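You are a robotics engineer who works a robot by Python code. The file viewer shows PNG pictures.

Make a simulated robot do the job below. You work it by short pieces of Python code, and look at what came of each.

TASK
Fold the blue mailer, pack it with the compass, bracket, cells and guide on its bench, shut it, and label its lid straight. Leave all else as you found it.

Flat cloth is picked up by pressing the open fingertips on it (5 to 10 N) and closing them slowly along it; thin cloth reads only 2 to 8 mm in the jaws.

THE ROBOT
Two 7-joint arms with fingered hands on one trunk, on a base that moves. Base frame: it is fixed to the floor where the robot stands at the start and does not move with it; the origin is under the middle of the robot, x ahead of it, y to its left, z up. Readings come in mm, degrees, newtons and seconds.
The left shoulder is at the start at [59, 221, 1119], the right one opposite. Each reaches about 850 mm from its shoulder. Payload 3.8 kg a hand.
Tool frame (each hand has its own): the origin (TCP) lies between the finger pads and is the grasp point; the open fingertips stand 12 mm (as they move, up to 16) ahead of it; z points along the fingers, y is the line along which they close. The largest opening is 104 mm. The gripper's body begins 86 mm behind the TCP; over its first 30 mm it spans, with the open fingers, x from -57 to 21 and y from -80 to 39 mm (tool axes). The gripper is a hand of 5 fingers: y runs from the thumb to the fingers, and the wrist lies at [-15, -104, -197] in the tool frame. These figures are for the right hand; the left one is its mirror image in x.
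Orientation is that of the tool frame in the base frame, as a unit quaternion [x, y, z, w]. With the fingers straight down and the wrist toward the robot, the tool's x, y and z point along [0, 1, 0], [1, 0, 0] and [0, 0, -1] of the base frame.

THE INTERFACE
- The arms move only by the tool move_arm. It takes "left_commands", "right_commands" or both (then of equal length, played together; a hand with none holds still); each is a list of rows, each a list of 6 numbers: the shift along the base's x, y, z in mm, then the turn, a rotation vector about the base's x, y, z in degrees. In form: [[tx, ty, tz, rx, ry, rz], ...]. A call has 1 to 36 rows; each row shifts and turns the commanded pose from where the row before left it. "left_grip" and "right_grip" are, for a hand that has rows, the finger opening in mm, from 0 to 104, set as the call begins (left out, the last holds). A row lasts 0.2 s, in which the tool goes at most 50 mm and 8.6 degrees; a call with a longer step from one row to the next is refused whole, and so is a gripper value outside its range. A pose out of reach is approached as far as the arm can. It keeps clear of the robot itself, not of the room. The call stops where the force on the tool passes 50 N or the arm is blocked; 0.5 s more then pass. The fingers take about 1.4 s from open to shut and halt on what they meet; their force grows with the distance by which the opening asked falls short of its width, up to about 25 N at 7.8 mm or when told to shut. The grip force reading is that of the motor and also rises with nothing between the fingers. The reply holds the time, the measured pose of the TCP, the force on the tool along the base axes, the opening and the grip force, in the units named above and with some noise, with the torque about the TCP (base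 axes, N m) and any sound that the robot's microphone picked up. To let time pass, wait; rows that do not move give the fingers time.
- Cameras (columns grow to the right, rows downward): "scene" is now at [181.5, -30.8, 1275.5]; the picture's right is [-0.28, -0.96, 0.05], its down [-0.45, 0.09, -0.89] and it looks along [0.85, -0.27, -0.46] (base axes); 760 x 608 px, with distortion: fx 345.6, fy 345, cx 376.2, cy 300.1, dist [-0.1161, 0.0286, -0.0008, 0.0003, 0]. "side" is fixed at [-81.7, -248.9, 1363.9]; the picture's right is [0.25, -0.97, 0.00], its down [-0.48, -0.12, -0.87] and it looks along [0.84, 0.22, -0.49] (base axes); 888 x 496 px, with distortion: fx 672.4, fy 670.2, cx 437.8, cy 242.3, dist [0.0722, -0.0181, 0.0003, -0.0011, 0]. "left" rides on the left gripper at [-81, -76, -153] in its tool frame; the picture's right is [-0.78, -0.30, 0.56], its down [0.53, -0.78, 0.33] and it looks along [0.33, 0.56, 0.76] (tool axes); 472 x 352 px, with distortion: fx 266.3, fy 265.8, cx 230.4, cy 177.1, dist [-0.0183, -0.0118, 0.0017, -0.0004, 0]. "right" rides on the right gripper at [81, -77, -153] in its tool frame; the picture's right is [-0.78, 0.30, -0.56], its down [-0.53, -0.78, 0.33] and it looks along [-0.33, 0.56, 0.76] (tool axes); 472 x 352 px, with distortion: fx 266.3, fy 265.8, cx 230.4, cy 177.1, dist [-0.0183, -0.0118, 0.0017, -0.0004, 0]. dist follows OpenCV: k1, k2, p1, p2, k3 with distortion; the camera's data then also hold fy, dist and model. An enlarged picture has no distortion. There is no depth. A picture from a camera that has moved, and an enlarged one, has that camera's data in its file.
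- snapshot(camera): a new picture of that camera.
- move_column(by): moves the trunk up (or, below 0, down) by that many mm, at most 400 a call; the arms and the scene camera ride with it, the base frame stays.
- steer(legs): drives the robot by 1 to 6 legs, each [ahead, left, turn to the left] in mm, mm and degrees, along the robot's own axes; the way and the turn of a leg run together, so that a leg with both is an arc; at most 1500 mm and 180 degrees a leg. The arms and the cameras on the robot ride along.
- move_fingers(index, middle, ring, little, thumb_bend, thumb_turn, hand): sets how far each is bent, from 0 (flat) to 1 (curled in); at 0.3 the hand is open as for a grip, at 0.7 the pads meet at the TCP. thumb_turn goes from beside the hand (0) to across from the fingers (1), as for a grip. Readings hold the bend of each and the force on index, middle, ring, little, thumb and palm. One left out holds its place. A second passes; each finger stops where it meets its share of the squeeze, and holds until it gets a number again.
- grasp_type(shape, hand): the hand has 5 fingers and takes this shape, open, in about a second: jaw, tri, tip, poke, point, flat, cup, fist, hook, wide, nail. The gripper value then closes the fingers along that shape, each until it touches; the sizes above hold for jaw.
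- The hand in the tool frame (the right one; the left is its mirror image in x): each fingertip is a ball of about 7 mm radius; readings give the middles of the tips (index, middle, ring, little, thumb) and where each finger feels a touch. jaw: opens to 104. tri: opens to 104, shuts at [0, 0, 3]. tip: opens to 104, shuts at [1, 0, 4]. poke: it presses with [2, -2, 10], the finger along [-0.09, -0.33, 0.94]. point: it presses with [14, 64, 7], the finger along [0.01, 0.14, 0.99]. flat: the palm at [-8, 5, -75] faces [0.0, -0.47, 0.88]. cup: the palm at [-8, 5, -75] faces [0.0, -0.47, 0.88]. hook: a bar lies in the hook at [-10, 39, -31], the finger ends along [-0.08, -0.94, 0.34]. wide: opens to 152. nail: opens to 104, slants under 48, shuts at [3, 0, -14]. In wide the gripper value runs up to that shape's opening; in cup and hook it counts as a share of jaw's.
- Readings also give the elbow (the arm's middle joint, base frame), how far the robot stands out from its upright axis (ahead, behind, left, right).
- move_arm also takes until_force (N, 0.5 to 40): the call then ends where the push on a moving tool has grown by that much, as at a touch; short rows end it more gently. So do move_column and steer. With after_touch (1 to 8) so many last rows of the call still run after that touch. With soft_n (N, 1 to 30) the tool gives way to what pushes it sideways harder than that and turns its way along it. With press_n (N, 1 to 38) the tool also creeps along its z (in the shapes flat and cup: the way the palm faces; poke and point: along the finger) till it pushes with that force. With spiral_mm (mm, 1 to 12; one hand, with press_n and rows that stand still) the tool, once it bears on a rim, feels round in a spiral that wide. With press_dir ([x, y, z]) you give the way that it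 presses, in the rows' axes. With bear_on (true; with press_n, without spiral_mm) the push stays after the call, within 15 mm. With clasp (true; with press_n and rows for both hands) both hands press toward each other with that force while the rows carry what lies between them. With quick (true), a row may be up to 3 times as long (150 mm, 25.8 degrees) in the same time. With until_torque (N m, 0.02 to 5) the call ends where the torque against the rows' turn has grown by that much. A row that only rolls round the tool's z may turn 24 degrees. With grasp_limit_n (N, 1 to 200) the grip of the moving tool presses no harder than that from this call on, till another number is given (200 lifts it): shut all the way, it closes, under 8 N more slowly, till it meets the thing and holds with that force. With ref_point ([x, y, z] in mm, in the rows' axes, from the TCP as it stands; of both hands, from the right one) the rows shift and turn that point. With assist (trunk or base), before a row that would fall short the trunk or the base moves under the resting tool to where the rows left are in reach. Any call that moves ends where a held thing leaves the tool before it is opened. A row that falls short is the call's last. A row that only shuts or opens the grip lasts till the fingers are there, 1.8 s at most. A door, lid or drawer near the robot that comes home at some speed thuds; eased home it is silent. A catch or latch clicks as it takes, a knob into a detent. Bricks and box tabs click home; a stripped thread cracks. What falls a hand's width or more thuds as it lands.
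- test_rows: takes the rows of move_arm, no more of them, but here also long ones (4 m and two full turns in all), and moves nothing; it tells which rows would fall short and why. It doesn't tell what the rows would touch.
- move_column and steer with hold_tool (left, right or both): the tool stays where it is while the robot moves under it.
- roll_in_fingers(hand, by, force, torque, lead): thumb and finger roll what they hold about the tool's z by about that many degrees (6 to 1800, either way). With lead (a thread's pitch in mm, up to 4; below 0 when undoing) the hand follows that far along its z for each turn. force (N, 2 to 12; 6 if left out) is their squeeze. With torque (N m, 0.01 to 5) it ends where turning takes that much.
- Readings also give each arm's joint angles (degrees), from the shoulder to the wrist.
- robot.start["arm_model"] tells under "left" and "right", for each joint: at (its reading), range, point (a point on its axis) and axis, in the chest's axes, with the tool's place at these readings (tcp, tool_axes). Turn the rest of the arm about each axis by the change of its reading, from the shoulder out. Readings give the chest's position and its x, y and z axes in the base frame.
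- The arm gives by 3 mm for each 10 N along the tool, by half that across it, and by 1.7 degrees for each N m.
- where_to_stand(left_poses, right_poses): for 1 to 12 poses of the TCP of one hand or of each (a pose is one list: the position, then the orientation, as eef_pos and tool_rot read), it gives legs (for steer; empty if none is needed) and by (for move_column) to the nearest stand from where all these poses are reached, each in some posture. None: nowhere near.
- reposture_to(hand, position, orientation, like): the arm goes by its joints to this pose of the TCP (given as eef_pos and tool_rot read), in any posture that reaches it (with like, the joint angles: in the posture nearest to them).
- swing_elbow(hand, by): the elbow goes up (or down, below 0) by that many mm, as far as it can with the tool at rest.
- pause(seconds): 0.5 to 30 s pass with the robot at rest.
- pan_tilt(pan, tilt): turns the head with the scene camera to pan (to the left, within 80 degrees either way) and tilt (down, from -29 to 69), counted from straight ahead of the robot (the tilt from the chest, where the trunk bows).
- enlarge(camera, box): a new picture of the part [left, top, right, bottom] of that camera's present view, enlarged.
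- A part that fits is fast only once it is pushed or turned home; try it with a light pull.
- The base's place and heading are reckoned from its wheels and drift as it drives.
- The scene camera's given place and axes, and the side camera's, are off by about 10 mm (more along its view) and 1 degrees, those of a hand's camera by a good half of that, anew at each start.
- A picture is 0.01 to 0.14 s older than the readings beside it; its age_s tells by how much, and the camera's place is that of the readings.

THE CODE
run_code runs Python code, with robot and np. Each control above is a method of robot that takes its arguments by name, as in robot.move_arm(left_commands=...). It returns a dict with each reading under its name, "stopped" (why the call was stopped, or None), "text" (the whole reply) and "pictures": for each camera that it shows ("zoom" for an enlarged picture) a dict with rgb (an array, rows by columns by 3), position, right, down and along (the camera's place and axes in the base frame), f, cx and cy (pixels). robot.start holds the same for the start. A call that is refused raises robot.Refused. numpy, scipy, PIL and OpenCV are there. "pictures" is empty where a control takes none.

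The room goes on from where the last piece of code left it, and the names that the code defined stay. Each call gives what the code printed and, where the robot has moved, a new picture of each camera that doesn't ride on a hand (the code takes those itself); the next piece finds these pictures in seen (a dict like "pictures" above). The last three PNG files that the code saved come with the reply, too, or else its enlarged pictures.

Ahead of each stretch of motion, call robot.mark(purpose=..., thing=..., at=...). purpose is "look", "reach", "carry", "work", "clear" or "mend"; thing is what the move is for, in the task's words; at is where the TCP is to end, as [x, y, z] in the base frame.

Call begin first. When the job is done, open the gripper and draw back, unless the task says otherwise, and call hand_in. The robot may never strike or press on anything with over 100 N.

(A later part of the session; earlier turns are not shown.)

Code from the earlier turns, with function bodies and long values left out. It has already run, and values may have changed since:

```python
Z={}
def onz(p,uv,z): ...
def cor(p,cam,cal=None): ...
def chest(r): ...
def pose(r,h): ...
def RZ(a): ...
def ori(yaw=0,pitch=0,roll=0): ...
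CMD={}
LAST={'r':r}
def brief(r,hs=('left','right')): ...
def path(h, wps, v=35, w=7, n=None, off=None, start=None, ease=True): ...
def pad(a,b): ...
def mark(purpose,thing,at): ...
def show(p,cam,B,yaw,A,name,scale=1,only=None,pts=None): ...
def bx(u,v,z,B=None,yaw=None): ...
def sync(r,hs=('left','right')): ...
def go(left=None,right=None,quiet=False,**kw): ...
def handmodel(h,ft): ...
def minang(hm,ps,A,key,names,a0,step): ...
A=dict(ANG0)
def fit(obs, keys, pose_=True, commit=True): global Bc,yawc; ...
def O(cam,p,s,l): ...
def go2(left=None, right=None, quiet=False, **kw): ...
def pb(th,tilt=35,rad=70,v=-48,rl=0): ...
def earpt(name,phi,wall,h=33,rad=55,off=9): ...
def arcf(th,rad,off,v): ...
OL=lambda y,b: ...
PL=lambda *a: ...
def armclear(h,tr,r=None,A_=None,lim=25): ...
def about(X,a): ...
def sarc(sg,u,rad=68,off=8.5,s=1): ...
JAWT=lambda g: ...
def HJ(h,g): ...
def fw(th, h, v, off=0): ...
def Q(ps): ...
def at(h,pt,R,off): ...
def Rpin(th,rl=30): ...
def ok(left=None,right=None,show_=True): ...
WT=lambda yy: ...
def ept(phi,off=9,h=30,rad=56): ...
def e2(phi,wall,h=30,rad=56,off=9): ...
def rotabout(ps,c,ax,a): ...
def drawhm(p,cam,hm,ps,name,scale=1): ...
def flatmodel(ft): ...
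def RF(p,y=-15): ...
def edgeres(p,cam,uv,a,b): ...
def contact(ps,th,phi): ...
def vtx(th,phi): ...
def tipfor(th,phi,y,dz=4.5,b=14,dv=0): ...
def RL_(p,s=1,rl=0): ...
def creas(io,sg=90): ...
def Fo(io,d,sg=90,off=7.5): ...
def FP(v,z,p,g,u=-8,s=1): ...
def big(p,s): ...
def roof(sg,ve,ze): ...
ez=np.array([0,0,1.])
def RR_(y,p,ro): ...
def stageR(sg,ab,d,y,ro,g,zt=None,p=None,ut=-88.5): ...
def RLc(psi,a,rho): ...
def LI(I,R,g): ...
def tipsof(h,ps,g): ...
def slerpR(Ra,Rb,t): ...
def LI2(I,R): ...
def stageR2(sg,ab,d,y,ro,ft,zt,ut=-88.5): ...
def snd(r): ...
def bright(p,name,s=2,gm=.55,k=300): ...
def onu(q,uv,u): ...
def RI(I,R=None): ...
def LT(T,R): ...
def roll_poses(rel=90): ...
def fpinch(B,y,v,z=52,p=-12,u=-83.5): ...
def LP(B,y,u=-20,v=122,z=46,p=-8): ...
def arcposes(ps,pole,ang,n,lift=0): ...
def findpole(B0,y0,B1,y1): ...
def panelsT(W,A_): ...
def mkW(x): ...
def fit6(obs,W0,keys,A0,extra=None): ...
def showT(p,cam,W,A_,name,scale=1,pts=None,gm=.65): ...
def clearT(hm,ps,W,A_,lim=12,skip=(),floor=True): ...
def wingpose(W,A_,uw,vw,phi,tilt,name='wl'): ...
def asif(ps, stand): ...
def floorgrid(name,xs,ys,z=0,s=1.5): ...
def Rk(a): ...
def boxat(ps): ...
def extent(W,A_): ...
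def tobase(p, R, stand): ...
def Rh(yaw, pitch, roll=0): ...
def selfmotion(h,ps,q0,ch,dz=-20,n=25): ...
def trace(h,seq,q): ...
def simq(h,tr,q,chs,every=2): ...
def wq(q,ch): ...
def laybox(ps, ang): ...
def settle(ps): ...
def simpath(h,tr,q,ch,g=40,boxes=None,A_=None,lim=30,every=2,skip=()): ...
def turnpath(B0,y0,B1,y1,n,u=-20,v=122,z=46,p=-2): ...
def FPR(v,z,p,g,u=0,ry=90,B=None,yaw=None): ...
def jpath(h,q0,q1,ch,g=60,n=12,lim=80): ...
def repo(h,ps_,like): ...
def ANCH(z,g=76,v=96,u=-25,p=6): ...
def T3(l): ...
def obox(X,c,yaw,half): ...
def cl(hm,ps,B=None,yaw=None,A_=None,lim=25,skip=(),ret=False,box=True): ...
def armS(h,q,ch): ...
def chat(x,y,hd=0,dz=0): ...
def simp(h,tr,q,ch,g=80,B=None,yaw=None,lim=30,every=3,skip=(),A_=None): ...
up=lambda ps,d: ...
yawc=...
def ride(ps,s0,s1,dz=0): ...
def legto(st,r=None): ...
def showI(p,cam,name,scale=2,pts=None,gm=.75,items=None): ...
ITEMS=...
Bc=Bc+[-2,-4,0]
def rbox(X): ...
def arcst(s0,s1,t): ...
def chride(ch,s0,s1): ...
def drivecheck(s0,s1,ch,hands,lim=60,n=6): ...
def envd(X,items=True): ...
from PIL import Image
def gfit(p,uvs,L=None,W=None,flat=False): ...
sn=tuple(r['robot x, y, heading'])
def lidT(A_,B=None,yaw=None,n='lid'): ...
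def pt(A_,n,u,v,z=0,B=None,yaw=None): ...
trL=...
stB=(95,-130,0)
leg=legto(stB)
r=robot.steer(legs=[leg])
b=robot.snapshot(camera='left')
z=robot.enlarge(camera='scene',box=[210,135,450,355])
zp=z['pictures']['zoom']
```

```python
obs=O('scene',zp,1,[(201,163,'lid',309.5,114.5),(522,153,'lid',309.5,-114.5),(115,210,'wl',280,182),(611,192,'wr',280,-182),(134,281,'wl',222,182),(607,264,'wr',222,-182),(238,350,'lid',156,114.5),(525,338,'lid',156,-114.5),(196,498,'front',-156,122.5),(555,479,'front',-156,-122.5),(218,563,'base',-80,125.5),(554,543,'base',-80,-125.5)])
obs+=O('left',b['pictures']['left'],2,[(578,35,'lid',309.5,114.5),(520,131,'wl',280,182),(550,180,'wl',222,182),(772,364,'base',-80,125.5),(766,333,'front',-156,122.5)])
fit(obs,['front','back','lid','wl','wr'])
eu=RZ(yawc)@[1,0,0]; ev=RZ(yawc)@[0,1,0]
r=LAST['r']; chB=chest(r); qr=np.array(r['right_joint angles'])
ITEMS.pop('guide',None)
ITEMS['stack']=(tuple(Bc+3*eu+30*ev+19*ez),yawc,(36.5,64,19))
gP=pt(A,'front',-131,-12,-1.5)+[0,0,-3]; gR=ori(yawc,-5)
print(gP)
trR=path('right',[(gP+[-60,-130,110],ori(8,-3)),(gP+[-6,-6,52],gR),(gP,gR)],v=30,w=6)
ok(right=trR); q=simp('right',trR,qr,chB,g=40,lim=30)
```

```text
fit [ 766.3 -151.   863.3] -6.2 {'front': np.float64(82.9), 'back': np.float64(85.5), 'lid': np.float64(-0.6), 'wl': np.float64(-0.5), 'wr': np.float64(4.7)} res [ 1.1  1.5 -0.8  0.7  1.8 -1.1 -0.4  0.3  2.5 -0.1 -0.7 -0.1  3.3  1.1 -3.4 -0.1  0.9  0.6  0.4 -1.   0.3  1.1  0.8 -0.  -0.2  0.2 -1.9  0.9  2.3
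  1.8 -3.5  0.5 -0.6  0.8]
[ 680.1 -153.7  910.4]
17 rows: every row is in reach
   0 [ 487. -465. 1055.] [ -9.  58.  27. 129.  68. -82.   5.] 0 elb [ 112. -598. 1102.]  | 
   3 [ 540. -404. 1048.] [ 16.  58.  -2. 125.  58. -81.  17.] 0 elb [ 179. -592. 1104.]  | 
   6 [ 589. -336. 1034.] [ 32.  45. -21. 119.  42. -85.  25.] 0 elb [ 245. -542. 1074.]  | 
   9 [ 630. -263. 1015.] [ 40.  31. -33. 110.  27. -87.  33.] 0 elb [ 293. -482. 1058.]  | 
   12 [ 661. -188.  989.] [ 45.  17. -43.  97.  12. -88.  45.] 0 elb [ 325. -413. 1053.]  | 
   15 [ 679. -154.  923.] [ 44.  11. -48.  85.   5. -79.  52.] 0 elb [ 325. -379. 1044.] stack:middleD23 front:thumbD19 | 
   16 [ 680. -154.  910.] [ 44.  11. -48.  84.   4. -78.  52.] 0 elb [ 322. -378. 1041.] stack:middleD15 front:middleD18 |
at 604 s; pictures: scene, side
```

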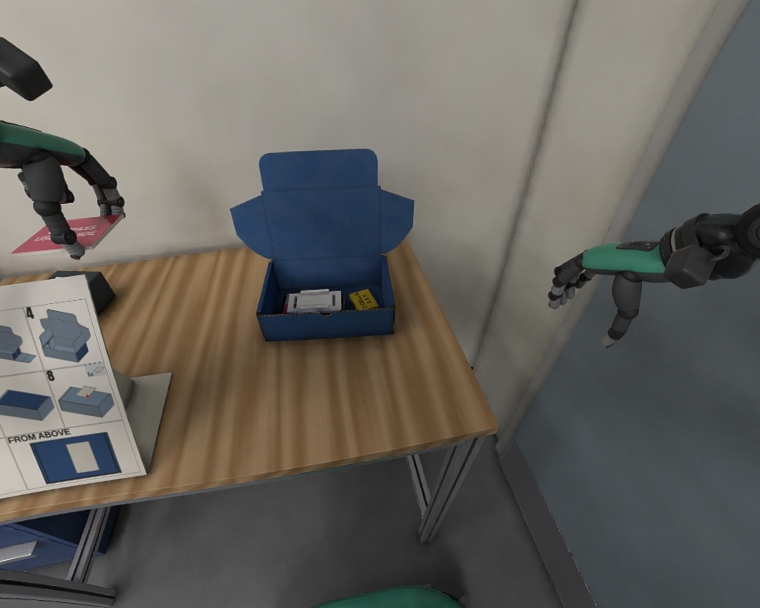

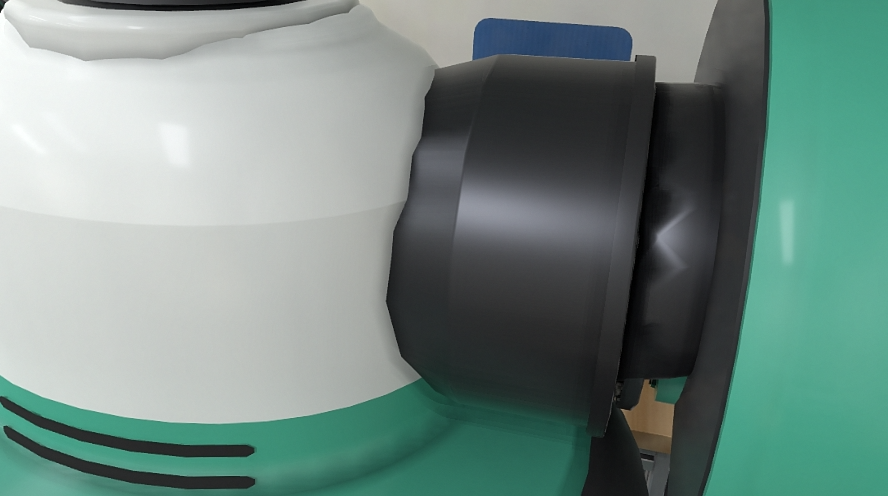

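```python
gP=pt(A,'front',-133,14,-1.5)+[0,0,-1]; gR=ori(yawc,-6)
trR=path('right',[(gP+[-60,-140,110],ori(8,-3)),(gP+[-6,-6,52],gR),(gP,gR)],v=30,w=6)
mark('reach','blue mailer',gP)
if ok(right=trR):
    r=go2(right=trR,right_grip=38,grasp_limit_n=200) if False else go2(right=trR,right_grip=38)
c=robot.snapshot(camera='right'); show(c['pictures']['right'],'right',Bc,yawc,A,'c.png',2,only=['front','sl','sr'])
```

```text
17 rows: every row is in reach
right off by [ 0.9 -1.9 -2.2]
t 608.3 stopped: None
  left [626.9, 122.3, 1178.1] F [0.3, -0.5, -0.9] M [-0.01, 0.01, -0.02] gap 67.9 gf 11.8 ff [5.9, 5.5, 0.0, 0.1, 11.2, 0.0] elb [ 319.  296. 1163.]
  right [683.5, -129.7, 912.2] F [-0.4, -0.2, -0.2] M [0.04, 0.03, -0.03] gap 38.2 gf 0.0 ff [0.0, 0.0, 0.0, 0.0, 0.0, 0.0] elb [ 337. -372. 1050.]
  extra {'left_touch': [[-8.7, 37.3, 3.7], [8.9, 37.6, 3.3], None, None, [-0.7, -36.8, 3.0]], "right joints allow a turn about the tool's z of": [70.0, -110.0]}
at 608 s; pictures: scene, side, c.png
```

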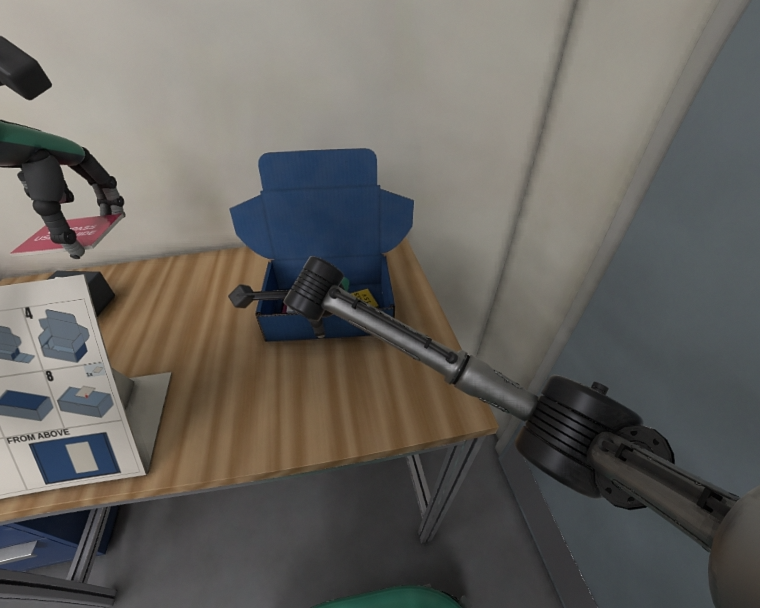

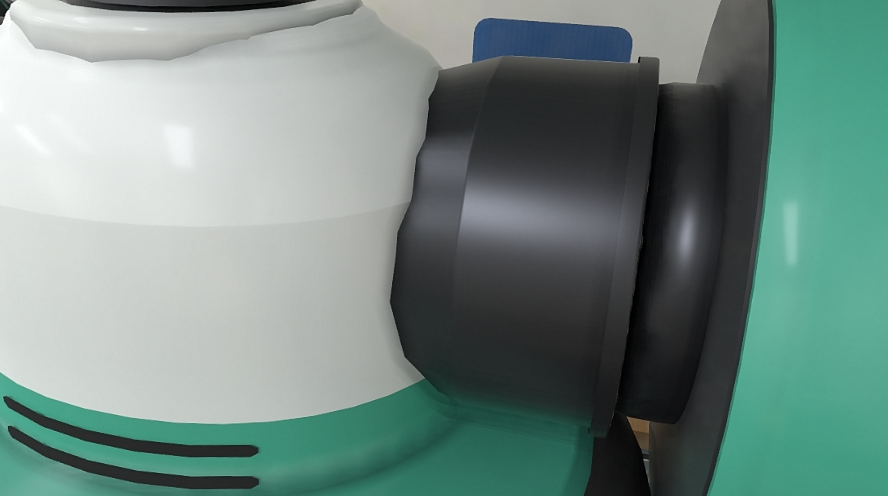

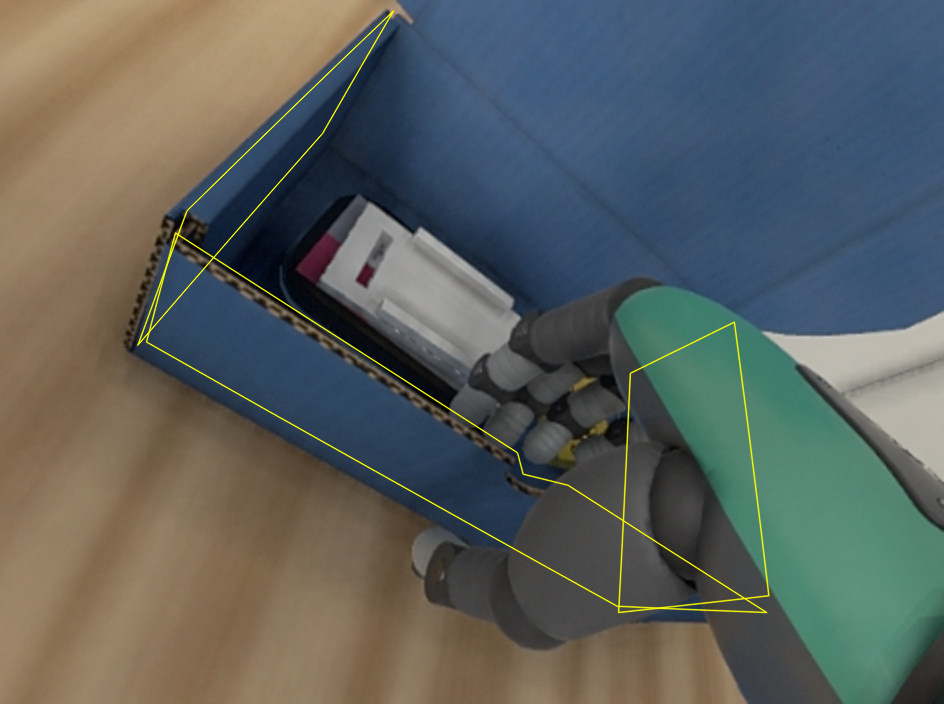

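```python
c=CMD['right']; c=(c[0]-4*eu+[0,0,0.5],c[1])
r=go(right=[c]*5,right_grip=0,grasp_limit_n=9)
mark('carry','blue mailer',c[0]+[-113,-12,0])
tr=path('right',[(c[0]+[-113,-12,0.8],ori(-2,-6))],v=11)
r=go(right=tr)
c=robot.snapshot(camera='right'); Image.fromarray(c['pictures']['right']['rgb']).resize((944,704)).save('c.png')
```

```text
t 609.8 stopped: None
  left [627.2, 122.1, 1177.9] F [0.2, -0.8, -0.2] M [-0.01, -0.04, 0.02] gap 67.9 gf 12.2 ff [5.8, 5.6, 0.0, 0.1, 11.4, 0.1] elb [ 319.  296. 1163.]
  right [680.2, -130.6, 912.6] F [0.5, -0.2, 1.5] M [0.0, -0.05, 0.03] gap 2.5 gf 0.0 ff [0.0, 2.2, 0.0, 0.0, 0.1, 0.0] elb [ 333. -372. 1051.]
  extra {'left_mean force': [0.21, 0.09, -0.21], 'left_touch': [[-8.7, 37.1, 4.0], [8.9, 37.3, 4.6], None, None, [0.2, -37.5, 2.2]], 'right_mean force': [0.85, -0.24, 0.08], 'right_touch': [None, [-11.0, 1.7, 4.5], None, None, None], "right joints allow a turn about the tool's z of": [70.0, -110.0]}
t 612.8 stopped: None
  left [627.2, 122.2, 1177.9] F [0.6, 0.7, -0.5] M [0.0, -0.01, 0.02] gap 67.9 gf 11.7 ff [5.8, 5.8, 0.0, 0.0, 11.5, 0.0] elb [ 319.  298. 1167.]
  right [565.3, -140.5, 915.9] F [-0.3, 0.4, -1.8] M [0.0, -0.01, 0.01] gap 1.3 gf 9.0 ff [3.1, 3.6, 0.1, 0.0, 6.5, 0.1] elb [ 284. -429. 1021.]
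  extra {'left_touch': [[-8.0, 36.8, 3.6], [8.6, 37.4, 4.4], None, None, [0.3, -36.3, 2.6]], 'right_touch': [[7.2, 3.2, 2.7], [-9.8, 0.9, 3.5], None, None, [-0.2, -0.6, 1.3]], "right joints allow a turn about the tool's z of": [50.0, -230.0]}
at 613 s; pictures: scene, side, c.png
```

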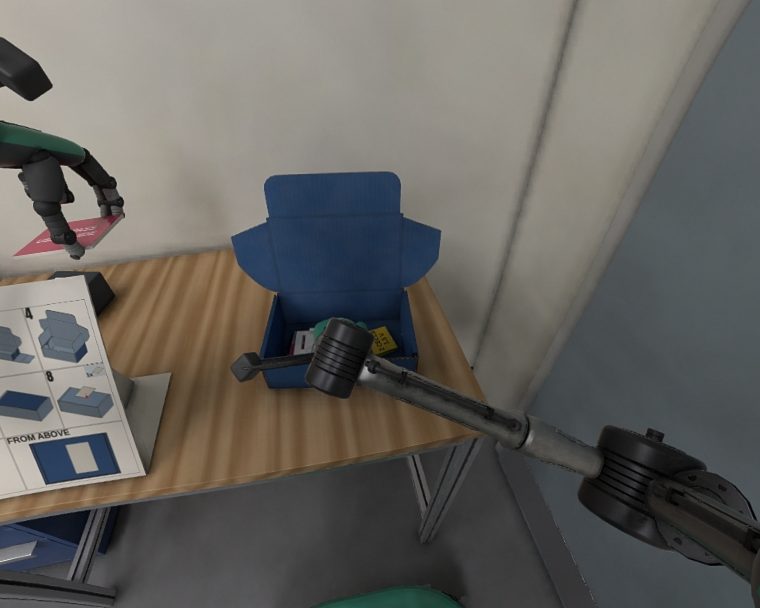

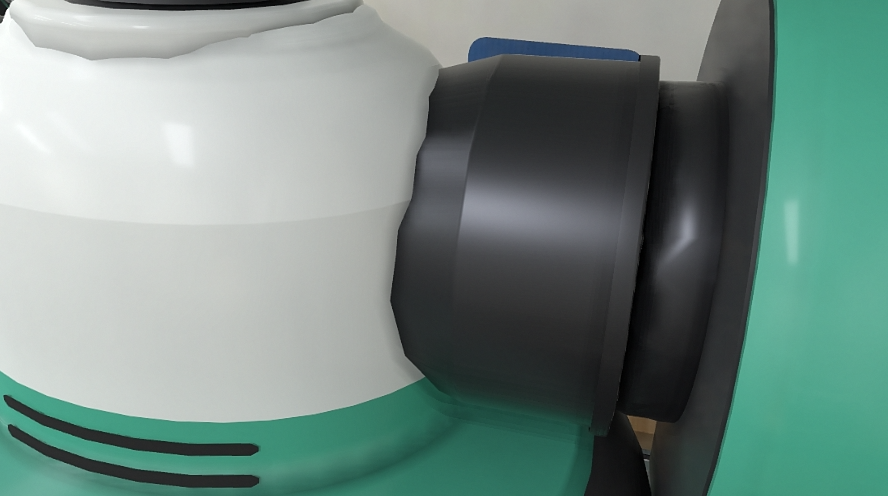

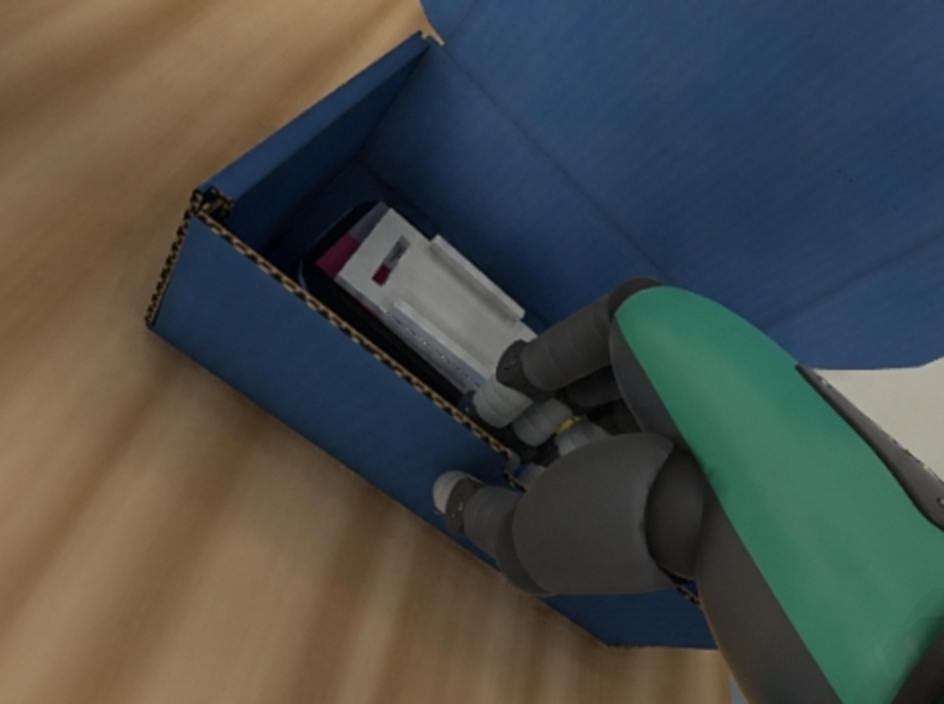

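```python
Bc=Bc+np.array([-115,-13,0]); yawc=-3.5; eu=RZ(yawc)@[1,0,0]; ev=RZ(yawc)@[0,1,0]
ITEMS['stack']=(tuple(Bc+3*eu+30*ev+19*ez),yawc,(36.5,64,19))
r=LAST['r']; chB=chest(r); qr=np.array(r['right_joint angles']); ql=np.array(r['left_joint angles'])
c=CMD['right']
trR=[c]+path('right',[(c[0]+[-4,-2,50],c[1]),(c[0]+[10,-110,150],ori(0,-4)),((640,-410,1150),ori(0,0))],v=30,w=6)
n=len(trR)
trL=[CMD['left']]*3+path('left',[((632,20,1165),ori(-5)),((645,-95,1080),ori(-4)),(bx(0,10,135),ori(-4))],n=n+1)
ok(left=trL,right=trR)
simp('right',trR,qr,chB,g=40,lim=30); simp('left',trL,ql,chB,g=70,lim=40)
def hh(pl,pr,gl=70,gr=60,hl=None,hr=None):
    S,N=hl or HJ('left',gl); S2,N2=hr or HJ('right',gr)
    X=pl[0]+S[:,:3]@pl[1].T; Y=pr[0]+S2[:,:3]@pr[1].T
    D=np.linalg.norm(X[:,None]-Y[None],axis=2)-S[:,3][:,None]-S2[:,3][None]; i,j=np.unravel_index(D.argmin(),D.shape); return round(D.min()),N[i],N2[j]
a_,b_=pad(trL,trR); print([hh(x,y)[0] for x,y in zip(a_,b_)])
```

```text
20 rows: every row is in reach
   0 [ 565. -140.  916.] [ 35.  21. -56. 110.   2. -88.  60.] 0 elb [ 283. -427. 1019.] stack:middleD20 front:indexD17 | 
   3 [ 562. -147.  982.] [ 40.  20. -52. 116.   7. -98.  57.] 0 elb [ 302. -425. 1033.]  | 
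   6 [ 569. -210. 1040.] [  42.   27.  -41.  122.   19. -101.   49.] 0 elb [ 304. -463. 1054.]  | 
   9 [ 583. -282. 1087.] [  44.   34.  -29.  122.   31. -102.   41.] 0 elb [ 301. -499. 1077.]  | 
   12 [ 612. -354. 1127.] [  49.   39.  -21.  113.   40. -102.   31.] 0 elb [ 305. -520. 1105.]  | 
   15 [ 640. -410. 1150.] [  54.   41.  -19.  102.   44. -101.   22.] 0 elb [ 313. -529. 1128.]  | 
   0 [ 627.  125. 1178.] [ 63.  47. -28. 105.  55. -99.  27.] 0 elb [ 317.  299. 1165.]  | 
   3 [ 627.  115. 1178.] [ 63.  46. -29. 105.  54. -99.  28.] 0 elb [ 322.  294. 1164.]  | 
   6 [ 630.   51. 1171.] [  66.   38.  -35.  105.   49. -102.   35.] 0 elb [ 349.  261. 1162.]  | 
   9 [ 635.  -14. 1151.] [  68.   30.  -42.  103.   43. -102.   41.] 0 elb [ 370.  223. 1156.]  | 
   12 [ 641.  -66. 1109.] [ 66.  23. -48. 100.  37. -99.  46.] 0 elb [ 378.  192. 1141.]  | 
   15 [ 647. -113. 1060.] [ 64.  18. -53.  95.  31. -94.  50.] 0 elb [ 379.  162. 1125.]  | 
   18 [ 651. -149. 1007.] [ 61.  13. -58.  89.  26. -88.  52.] 0 elb [ 376.  137. 1108.] lid:middleM32 | 
   19 [ 652. -154.  998.] [ 61.  12. -59.  88.  25. -87.  53.] 0 elb [ 375.  133. 1106.] lid:middleM30 | 
[200, 196, 190, 179, 161, 143, 127, 112, 97, 81, 70, 66, 70, 82, 96, 104, 105, 110, 118, 123]
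at 613 s; pictures: scene, side
```

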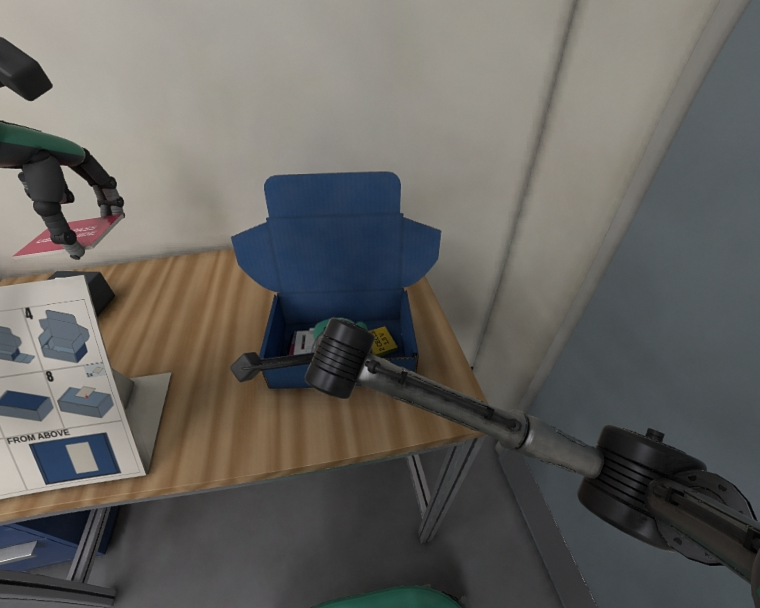

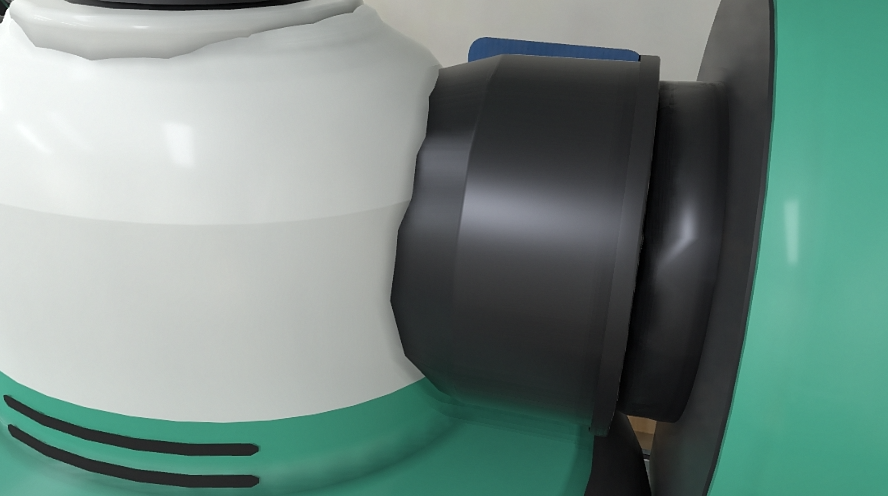

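```python
mark('clear','blue mailer',[640,-410,1150])
r=go(right=[CMD['right']]*2,right_grip=40,quiet=True)
mark('carry','guide',trL[-1][0])
r=go(left=trL[1:],right=trR[1:])
b=robot.snapshot(camera='left'); c=robot.snapshot(camera='right')
show(b['pictures']['left'],'left',Bc,yawc,A,'b.png',2,only=['front','back','sl','sr','lid'])
show(c['pictures']['right'],'right',Bc,yawc,A,'c.png',2,only=['front','back','sl','sr','lid','wr','tuck'])
```

```text
left off by [-0.4 -3.7  1. ]
t 618.7 stopped: None
  left [651.5, -157.7, 999.3] F [0.0, -0.4, -0.7] M [0.0, -0.02, 0.02] gap 67.5 gf 11.6 ff [5.6, 5.9, 0.1, 0.1, 11.5, 0.1] elb [ 377.  130. 1106.]
  right [640.6, -409.2, 1149.6] F [-0.7, 0.7, -0.9] M [-0.01, 0.02, 0.01] gap 40.1 gf 0.0 ff [0.1, 0.0, 0.1, 0.0, 0.1, 0.0] elb [ 309. -533. 1132.]
  extra {'left_touch': [[-8.5, 37.6, 4.3], [8.6, 36.6, 3.7], None, None, [0.0, -37.6, 3.0]], "left joints allow a turn about the tool's z of": [110.0, -80.0], "right joints allow a turn about the tool's z of": [140.0, -110.0]}
at 619 s; pictures: scene, side, b.png, c.png
```

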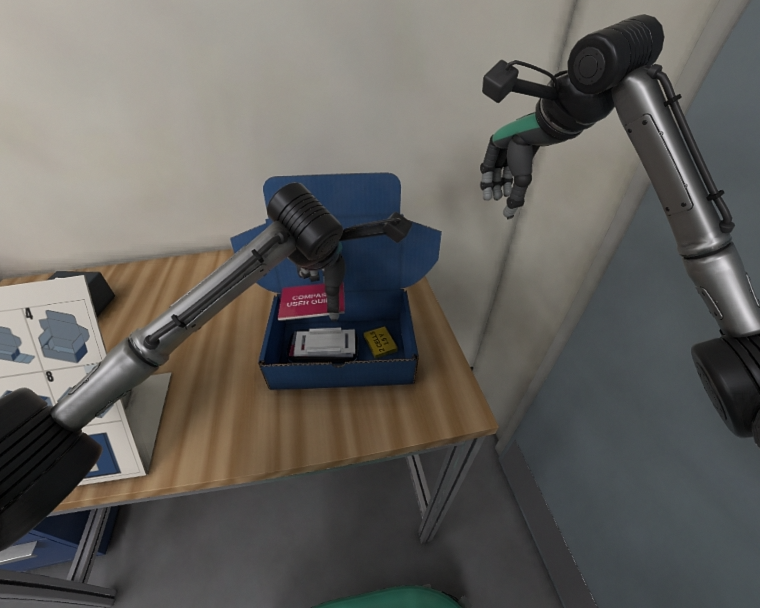

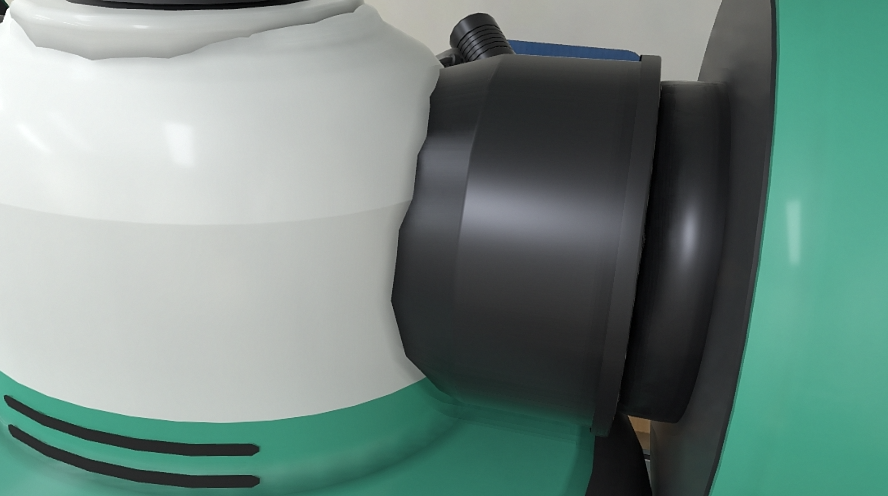

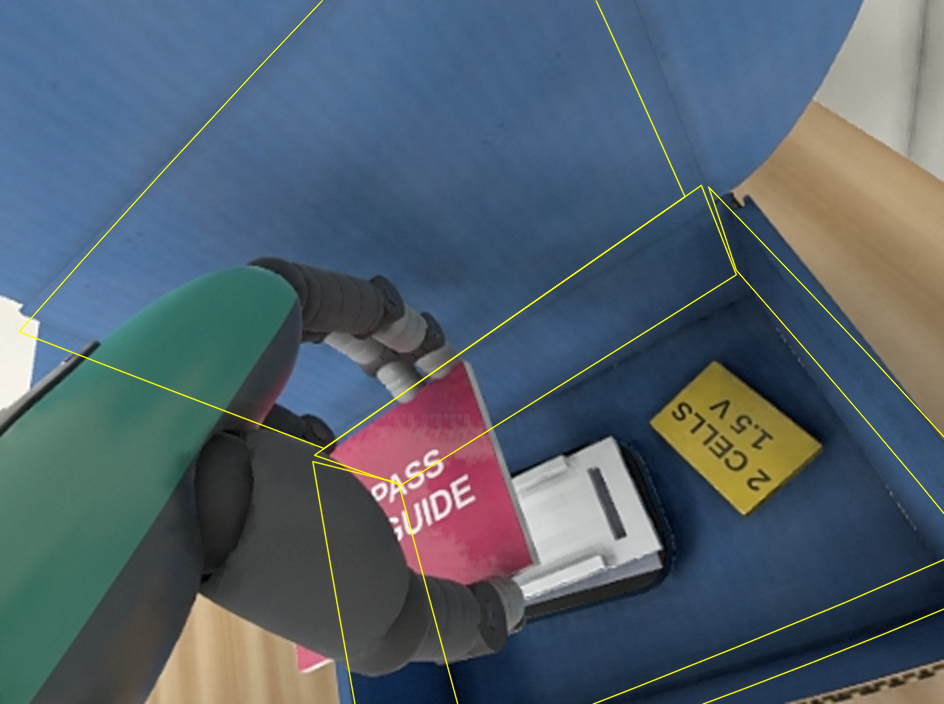

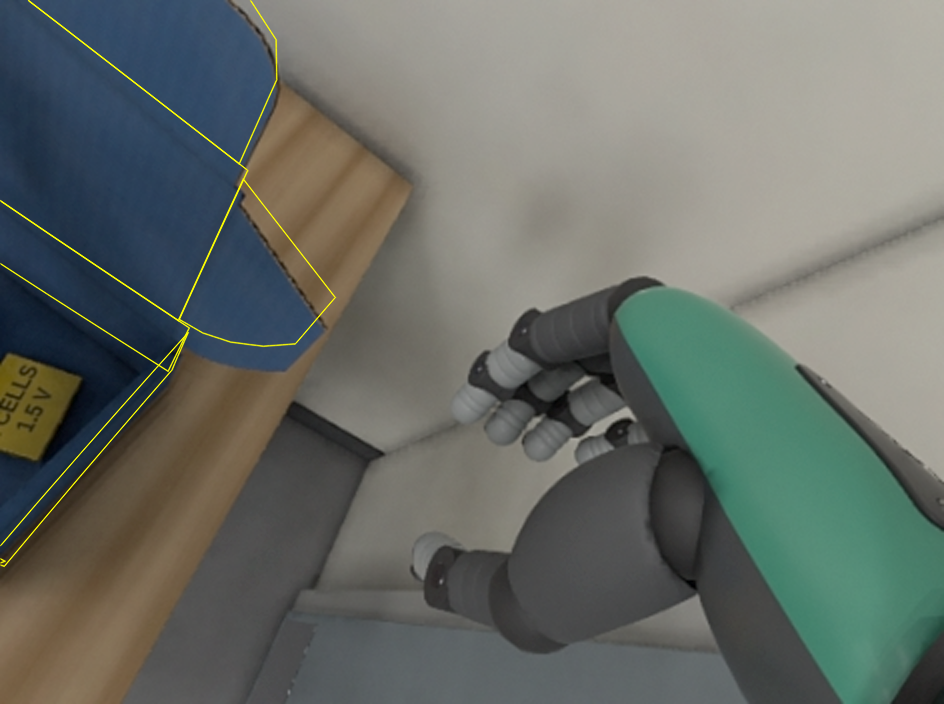

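```python
pl=b['pictures']['left']; pr=c['pictures']['right']
z=robot.enlarge(camera='scene',box=[220,200,460,400]); zp=z['pictures']['zoom']; Image.fromarray(zp['rgb']).save('z.png')
obs=O('scene',seen['scene'],1,[(268,388,'base',-80,125.5),(415,382,'base',-80,-125.5),(231,238,'wl',280,182),(441,232,'wr',280,-182),(261,364,'front',-156,122.5),(416,358,'front',-156,-122.5)])
obs+=O('left',pl,2,[(22,310,'lid',309.5,114.5),(748,293,'base',77,-117)])
obs+=O('right',pr,2,[(237,183,'lid',309.5,-114.5),(326,326,'wr',280,-182),(288,370,'wr',222,-182)])
fit(obs,['front','back','lid','wl','wr'])
eu=RZ(yawc)@[1,0,0]; ev=RZ(yawc)@[0,1,0]
ql_=cor(pl,'left')
for uv,z_ in [((612,437),30),((662,547),30),((566,456),39),((603,558),39)]:
    X=onz(ql_,(uv[0]/2,uv[1]/2),863.3+z_); print(uv,RZ(-yawc)@(X-Bc))
# guide in the tool frame
ps=pose(r,'left')
for uv in [(466,361),(538,563),(298,672)]:
    X=onz(ql_,(uv[0]/2,uv[1]/2),ps[0][2]-1.3); print(ps[1].T@(X-ps[0]))
```

```text
fit [ 647.7 -162.5  863.3] -7.9 {'front': np.float64(84.6), 'back': np.float64(84.1), 'lid': np.float64(1.2), 'wl': np.float64(1.5), 'wr': np.float64(5.6)} res [ 2.8  0.9 -2.5  0.6 -0.9 -0.4 -0.8 -1.  -0.3  0.3 -0.6 -0.3  1.7  0.1 -0.1 -1.   1.8  3.6 -0.3 -0.1 -1.4 -0.8]
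(612, 437) [ 26.9 -25.7  30. ]
(662, 547) [-27.6 -26.2  30. ]
(566, 456) [25. -3. 39.]
(603, 558) [-24.5  -2.   39. ]
[-18.   34.8   1.4]
[-16.3 -38.6   1.4]
[ 84.9 -36.6   0.8]
at 619 s; pictures: z.png
```

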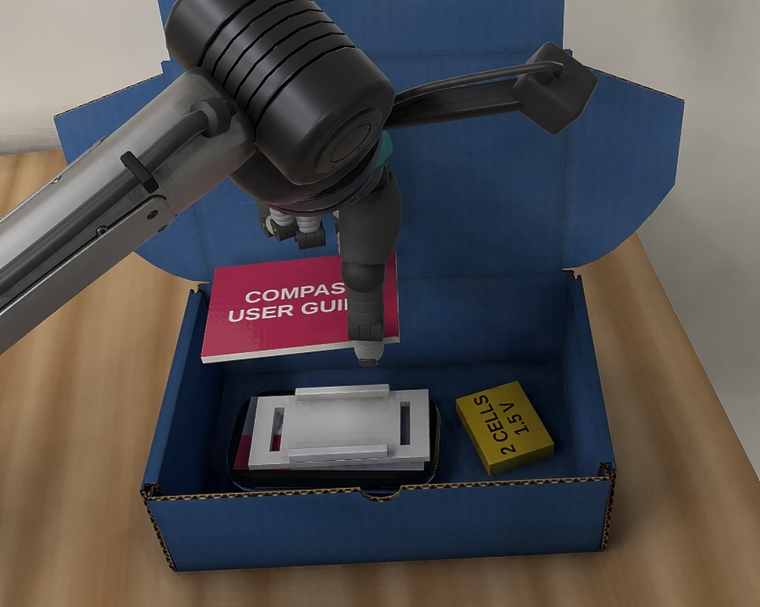

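```python
ITEMS['stack']=(tuple(Bc+0*eu+27*ev+19*ez),yawc,(36.5,64,19))
gR=ori(yawc+0.5)
mark('carry','guide',bx(1,-8,45))
tr=path('left',[(bx(1,-6,90),gR),(bx(1,-7,54),gR)],v=14)
q=simp('left',tr,np.array(r['left_joint angles']),chest(r),g=70,lim=25)
r=go(left=tr,quiet=True)
print(RZ(-yawc)@(pose(r,'left')[0]-Bc))
tr=path('left',[(CMD['left'][0]+[0,0,-14],gR)],v=2.5,ease=False)
r=go(left=tr,until_force=1.5)
print(RZ(-yawc)@(pose(r,'left')[0]-Bc))
b=robot.snapshot(camera='left'); Image.fromarray(b['pictures']['left']['rgb']).resize((944,704)).save('b.png')
```

```text
0 [ 651. -160.  994.] [ 60.  12. -59.  87.  25. -86.  52.] 0 elb [ 374.  131. 1104.]  | 
   3 [ 648. -168.  959.] [ 58.  11. -61.  85.  23. -81.  52.] 0 elb [ 367.  129. 1092.]  | 
   6 [ 648. -170.  923.] [ 55.  11. -63.  83.  21. -77.  53.] 0 elb [ 360.  128. 1081.] stack:middleD9 back:middleM25 lid:middleM25 | 
   7 [ 648. -170.  917.] [ 55.  11. -63.  82.  21. -76.  53.] 0 elb [ 359.  127. 1079.] stack:middleD4 front:thumb25 back:middleM24 lid:middleM24 | 
[ 2.2 -6.4 52.9]
t 622.2 stopped: None
  left [648.4, -168.7, 903.8] F [-0.8, 0.4, -0.6] M [0.02, -0.03, -0.02] gap 67.5 gf 11.7 ff [6.0, 5.7, 0.0, 0.0, 11.6, 0.0] elb [ 356.  127. 1076.]
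  right [640.6, -409.1, 1149.6] F [0.0, -0.4, -0.5] M [-0.04, 0.0, 0.02] gap 40.1 gf 0.0 ff [0.2, 0.0, 0.0, 0.0, 0.0, 0.0] elb [ 309. -533. 1132.]
  extra {'left_touch': [[-9.7, 37.5, 3.9], [8.9, 36.8, 3.9], None, None, [0.1, -36.5, 3.1]], "left joints allow a turn about the tool's z of": [100.0, -70.0]}
[ 1.6 -6.1 40.5]
at 622 s; pictures: scene, side, b.png
```

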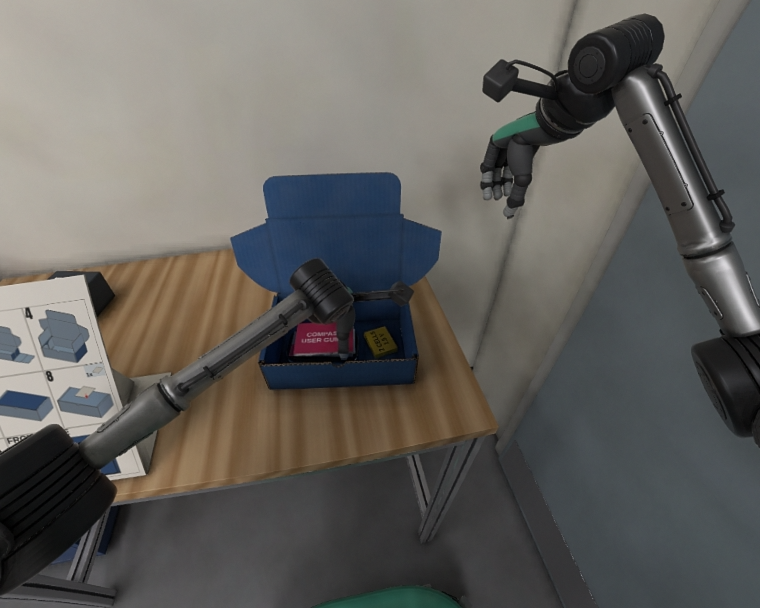

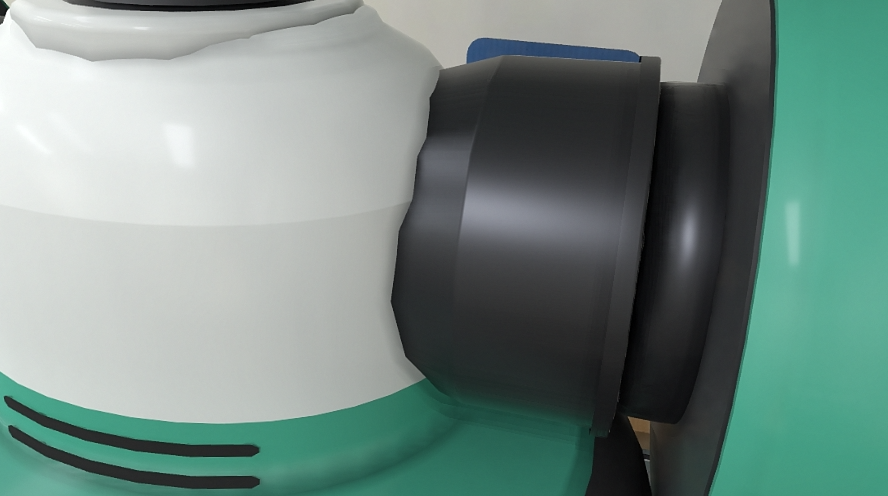

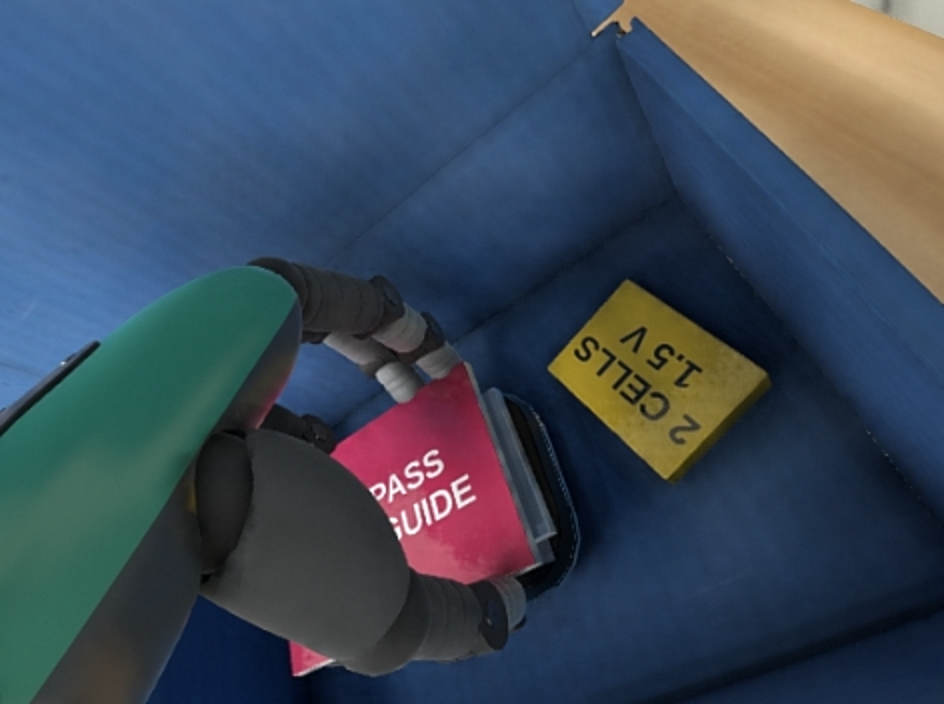

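```python
r=LAST['r']; chB=chest(r); qr=np.array(r['right_joint angles']); ql=np.array(r['left_joint angles'])
ITEMS['stack']=(tuple(Bc+0*eu+27*ev+20*ez),yawc,(38,64,20))
TRI100=handmodel('left',[[-8.6, 58.1, 3.2], [9.0, 59.1, 4.1], [25.0, -8.0, -50.6], [37.2, -8.9, -54.6], [0.7, -58.6, 1.4]])
TRI84=handmodel('left',[[-8.6, 49.1, 3.2], [9.0, 49.1, 4.1], [25.0, -8.0, -54.6], [37.2, -8.9, -58.6], [0.7, -49.6, 2.4]])
c=CMD['left']
WL=(np.array([640,45,1075.]),ori(-4,0,-18))
trL=path('left',[(c[0]+[0,0,50],c[1]),(bx(-5,30,135),ori(yawc,0,-3)),(bx(-10,130,190),ori(-6,0,-12)),WL],v=28,w=6)
simp('left',trL,ql,chB,g=TRI84,lim=40,every=2)
def tuckpose(phi,lid,pitch,d=52,v=8):
    a=dict(A,tuck=phi,lid=lid); P=pt(a,'tuck',309.5+d,v,-1.5); R=ori(yawc,pitch); return (P-3*R[:,2],R),a
g0,_=tuckpose(0,A['lid'],-3)
n=len(trL)
trR=[CMD['right']]*3+path('right',[(g0[0]+[-35,-120,62],ori(-4,-3)),(g0[0]+[-2,-10,45],g0[1]),g0],n=n)
simp('right',trR,qr,chB,g=56,lim=30,every=2)
a_,b_=pad(trL,trR); print([hh(x,y,hl=TRI84,gr=56) for x,y in zip(a_,b_)])
ok(left=trL,right=trR)
```

```text
0 [ 648. -170.  915.] [ 55.  11. -63.  82.  21. -76.  53.] 0 elb [ 359.  127. 1079.] stack:thumbD7 front:thumb19 back:middleM17 lid:middleM18 | 
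   2 [ 648. -167.  964.] [ 58.  12. -61.  86.  24. -82.  52.] 0 elb [ 368.  131. 1093.] front:thumbD35 back:middleD35 lid:middleM22 | 
   4 [ 647. -129. 1001.] [ 58.  19. -56.  94.  30. -84.  49.] 0 elb [ 364.  167. 1099.] lid:middleM30 | 
   6 [ 651.  -85. 1029.] [ 57.  25. -49.  98.  36. -83.  46.] 0 elb [ 355.  202. 1104.] lid:middleM35 | 
   8 [ 655.  -37. 1051.] [ 55.  32. -43. 101.  43. -82.  43.] 0 elb [ 339.  235. 1107.] wl:middleM38 | 
   10 [ 649.   13. 1068.] [ 52.  39. -36. 104.  51. -80.  41.] 0 elb [ 316.  269. 1110.]  | 
   12 [ 640.   45. 1075.] [ 48.  45. -31. 106.  56. -79.  40.] 0 elb [ 295.  292. 1112.] board:palm32 | 
   0 [ 640. -410. 1150.] [  54.   41.  -19.  102.   44. -100.   22.] 0 elb [ 312. -530. 1130.]  | 
   2 [ 640. -410. 1150.] [  54.   41.  -19.  102.   44. -100.   22.] 0 elb [ 312. -530. 1130.]  | 
   4 [ 659. -387. 1170.] [  61.   37.  -23.   98.   41. -102.   24.] 0 elb [ 335. -511. 1143.]  | 
   6 [ 687. -346. 1195.] [  68.   30.  -28.   91.   37. -102.   26.] 0 elb [ 365. -478. 1164.]  | 
   8 [ 712. -299. 1208.] [  74.   22.  -33.   83.   32. -101.   29.] 0 elb [ 388. -440. 1183.]  | 
   10 [ 731. -247. 1206.] [ 78.  14. -37.  75.  28. -99.  34.] 0 elb [ 402. -401. 1197.]  | 
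   12 [ 746. -194. 1198.] [ 81.   7. -40.  66.  24. -96.  38.] 0 elb [ 409. -360. 1211.]  | 
   14 [ 752. -169. 1159.] [ 78.   4. -43.  65.  22. -93.  41.] 0 elb [ 407. -347. 1195.] tuck:indexD26 | 
   15 [ 752. -169. 1146.] [ 77.   5. -43.  65.  22. -92.  42.] 0 elb [ 405. -348. 1187.] tuck:littleD23 | 
[(149, np.str_('cam'), np.str_('thumbD')), (143, np.str_('cam'), np.str_('thumbD')), (139, np.str_('cam'), np.str_('thumb')), (142, np.str_('cam'), np.str_('cam')), (142, np.str_('cam'), np.str_('cam')), (142, np.str_('cam'), np.str_('cam')), (143, np.str_('cam'), np.str_('cam')), (143, np.str_('cam'), np.str_('cam')), (143, np.str_('cam'), np.str_('cam')), (142, np.str_('cam'), np.str_('cam')), (142, np.str_('cam'), np.str_('cam')), (142, np.str_('cam'), np.str_('cam')), (135, np.str_('cam'), np.str_('cam')), (119, np.str_('cam'), np.str_('cam')), (107, np.str_('cam'), np.str_('cam')), (102, np.str_('cam'), np.str_('cam'))]
16 rows: every row is in reach
at 622 s; pictures: scene, side
```

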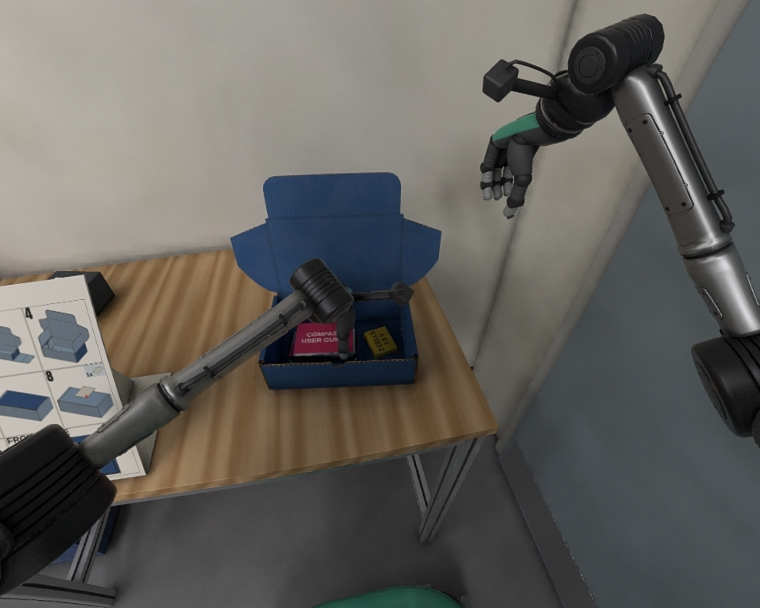

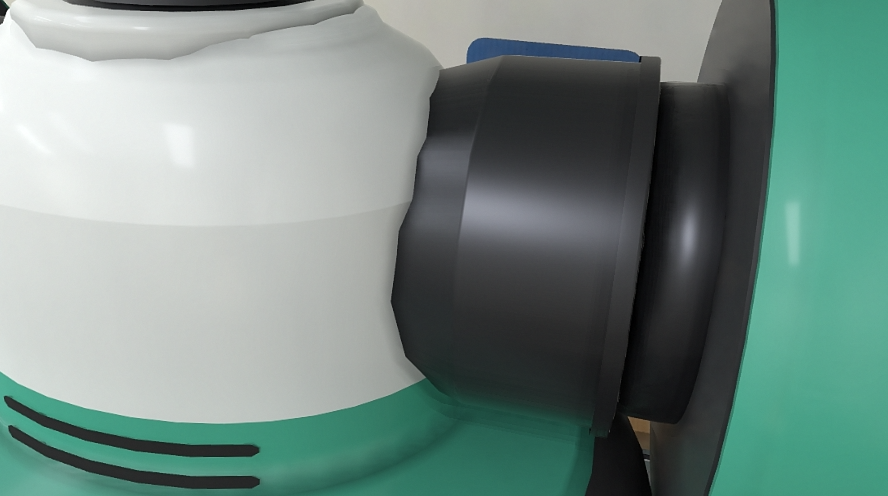

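```python
mark('clear','guide',[655,35,1075])
r=go(left=[CMD['left']]*3,left_grip=84,grasp_limit_n=200,quiet=True)
c=CMD['left']; WL=(np.array([655,35,1075.]),ori(-4,0,-18))
trL=path('left',[(c[0]+[0,0,50],c[1]),(bx(-5,30,135),ori(yawc,0,-3)),(bx(-5,130,190),ori(-6,0,-12)),WL],v=28,w=6)
trR=[CMD['right']]*3+path('right',[(g0[0]+[-35,-120,62],ori(-4,-3)),(g0[0]+[-2,-10,45],g0[1]),g0],n=len(trL))
mark('reach','blue mailer',g0[0])
r=go2(left=trL,right=trR,right_grip=56)
c=robot.snapshot(camera='right'); b=robot.snapshot(camera='left')
show(c['pictures']['right'],'right',Bc,yawc,A,'c.png',2,only=['front','back','lid','wl','tuck'])
show(b['pictures']['left'],'left',Bc,yawc,A,'b.png',2,only=['front','lid','wl','wr','tuck'])
z=robot.enlarge(camera='scene',box=[230,260,440,410]); Z['packed']=z['pictures']['zoom']; Image.fromarray(Z['packed']['rgb']).save('z.png')
```

```text
t 628.1 stopped: None
  left [653.7, 36.1, 1073.5] F [0.1, -0.8, 0.4] M [-0.02, 0.0, 0.0] gap 82.5 gf 0.1 ff [0.0, 0.1, 0.1, 0.0, 0.1, 0.1] elb [ 307.  277. 1119.]
  right [751.5, -169.3, 1146.4] F [-0.3, -0.3, 0.1] M [0.0, -0.01, 0.0] gap 54.5 gf 0.1 ff [0.1, 0.0, 0.0, 0.1, 0.0, 0.0] elb [ 405. -357. 1190.]
  extra {"left joints allow a turn about the tool's z of": [120.0, -140.0], "right joints allow a turn about the tool's z of": [50.0, -80.0]}
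at 628 s; pictures: scene, side, c.png, b.png, z.png
```

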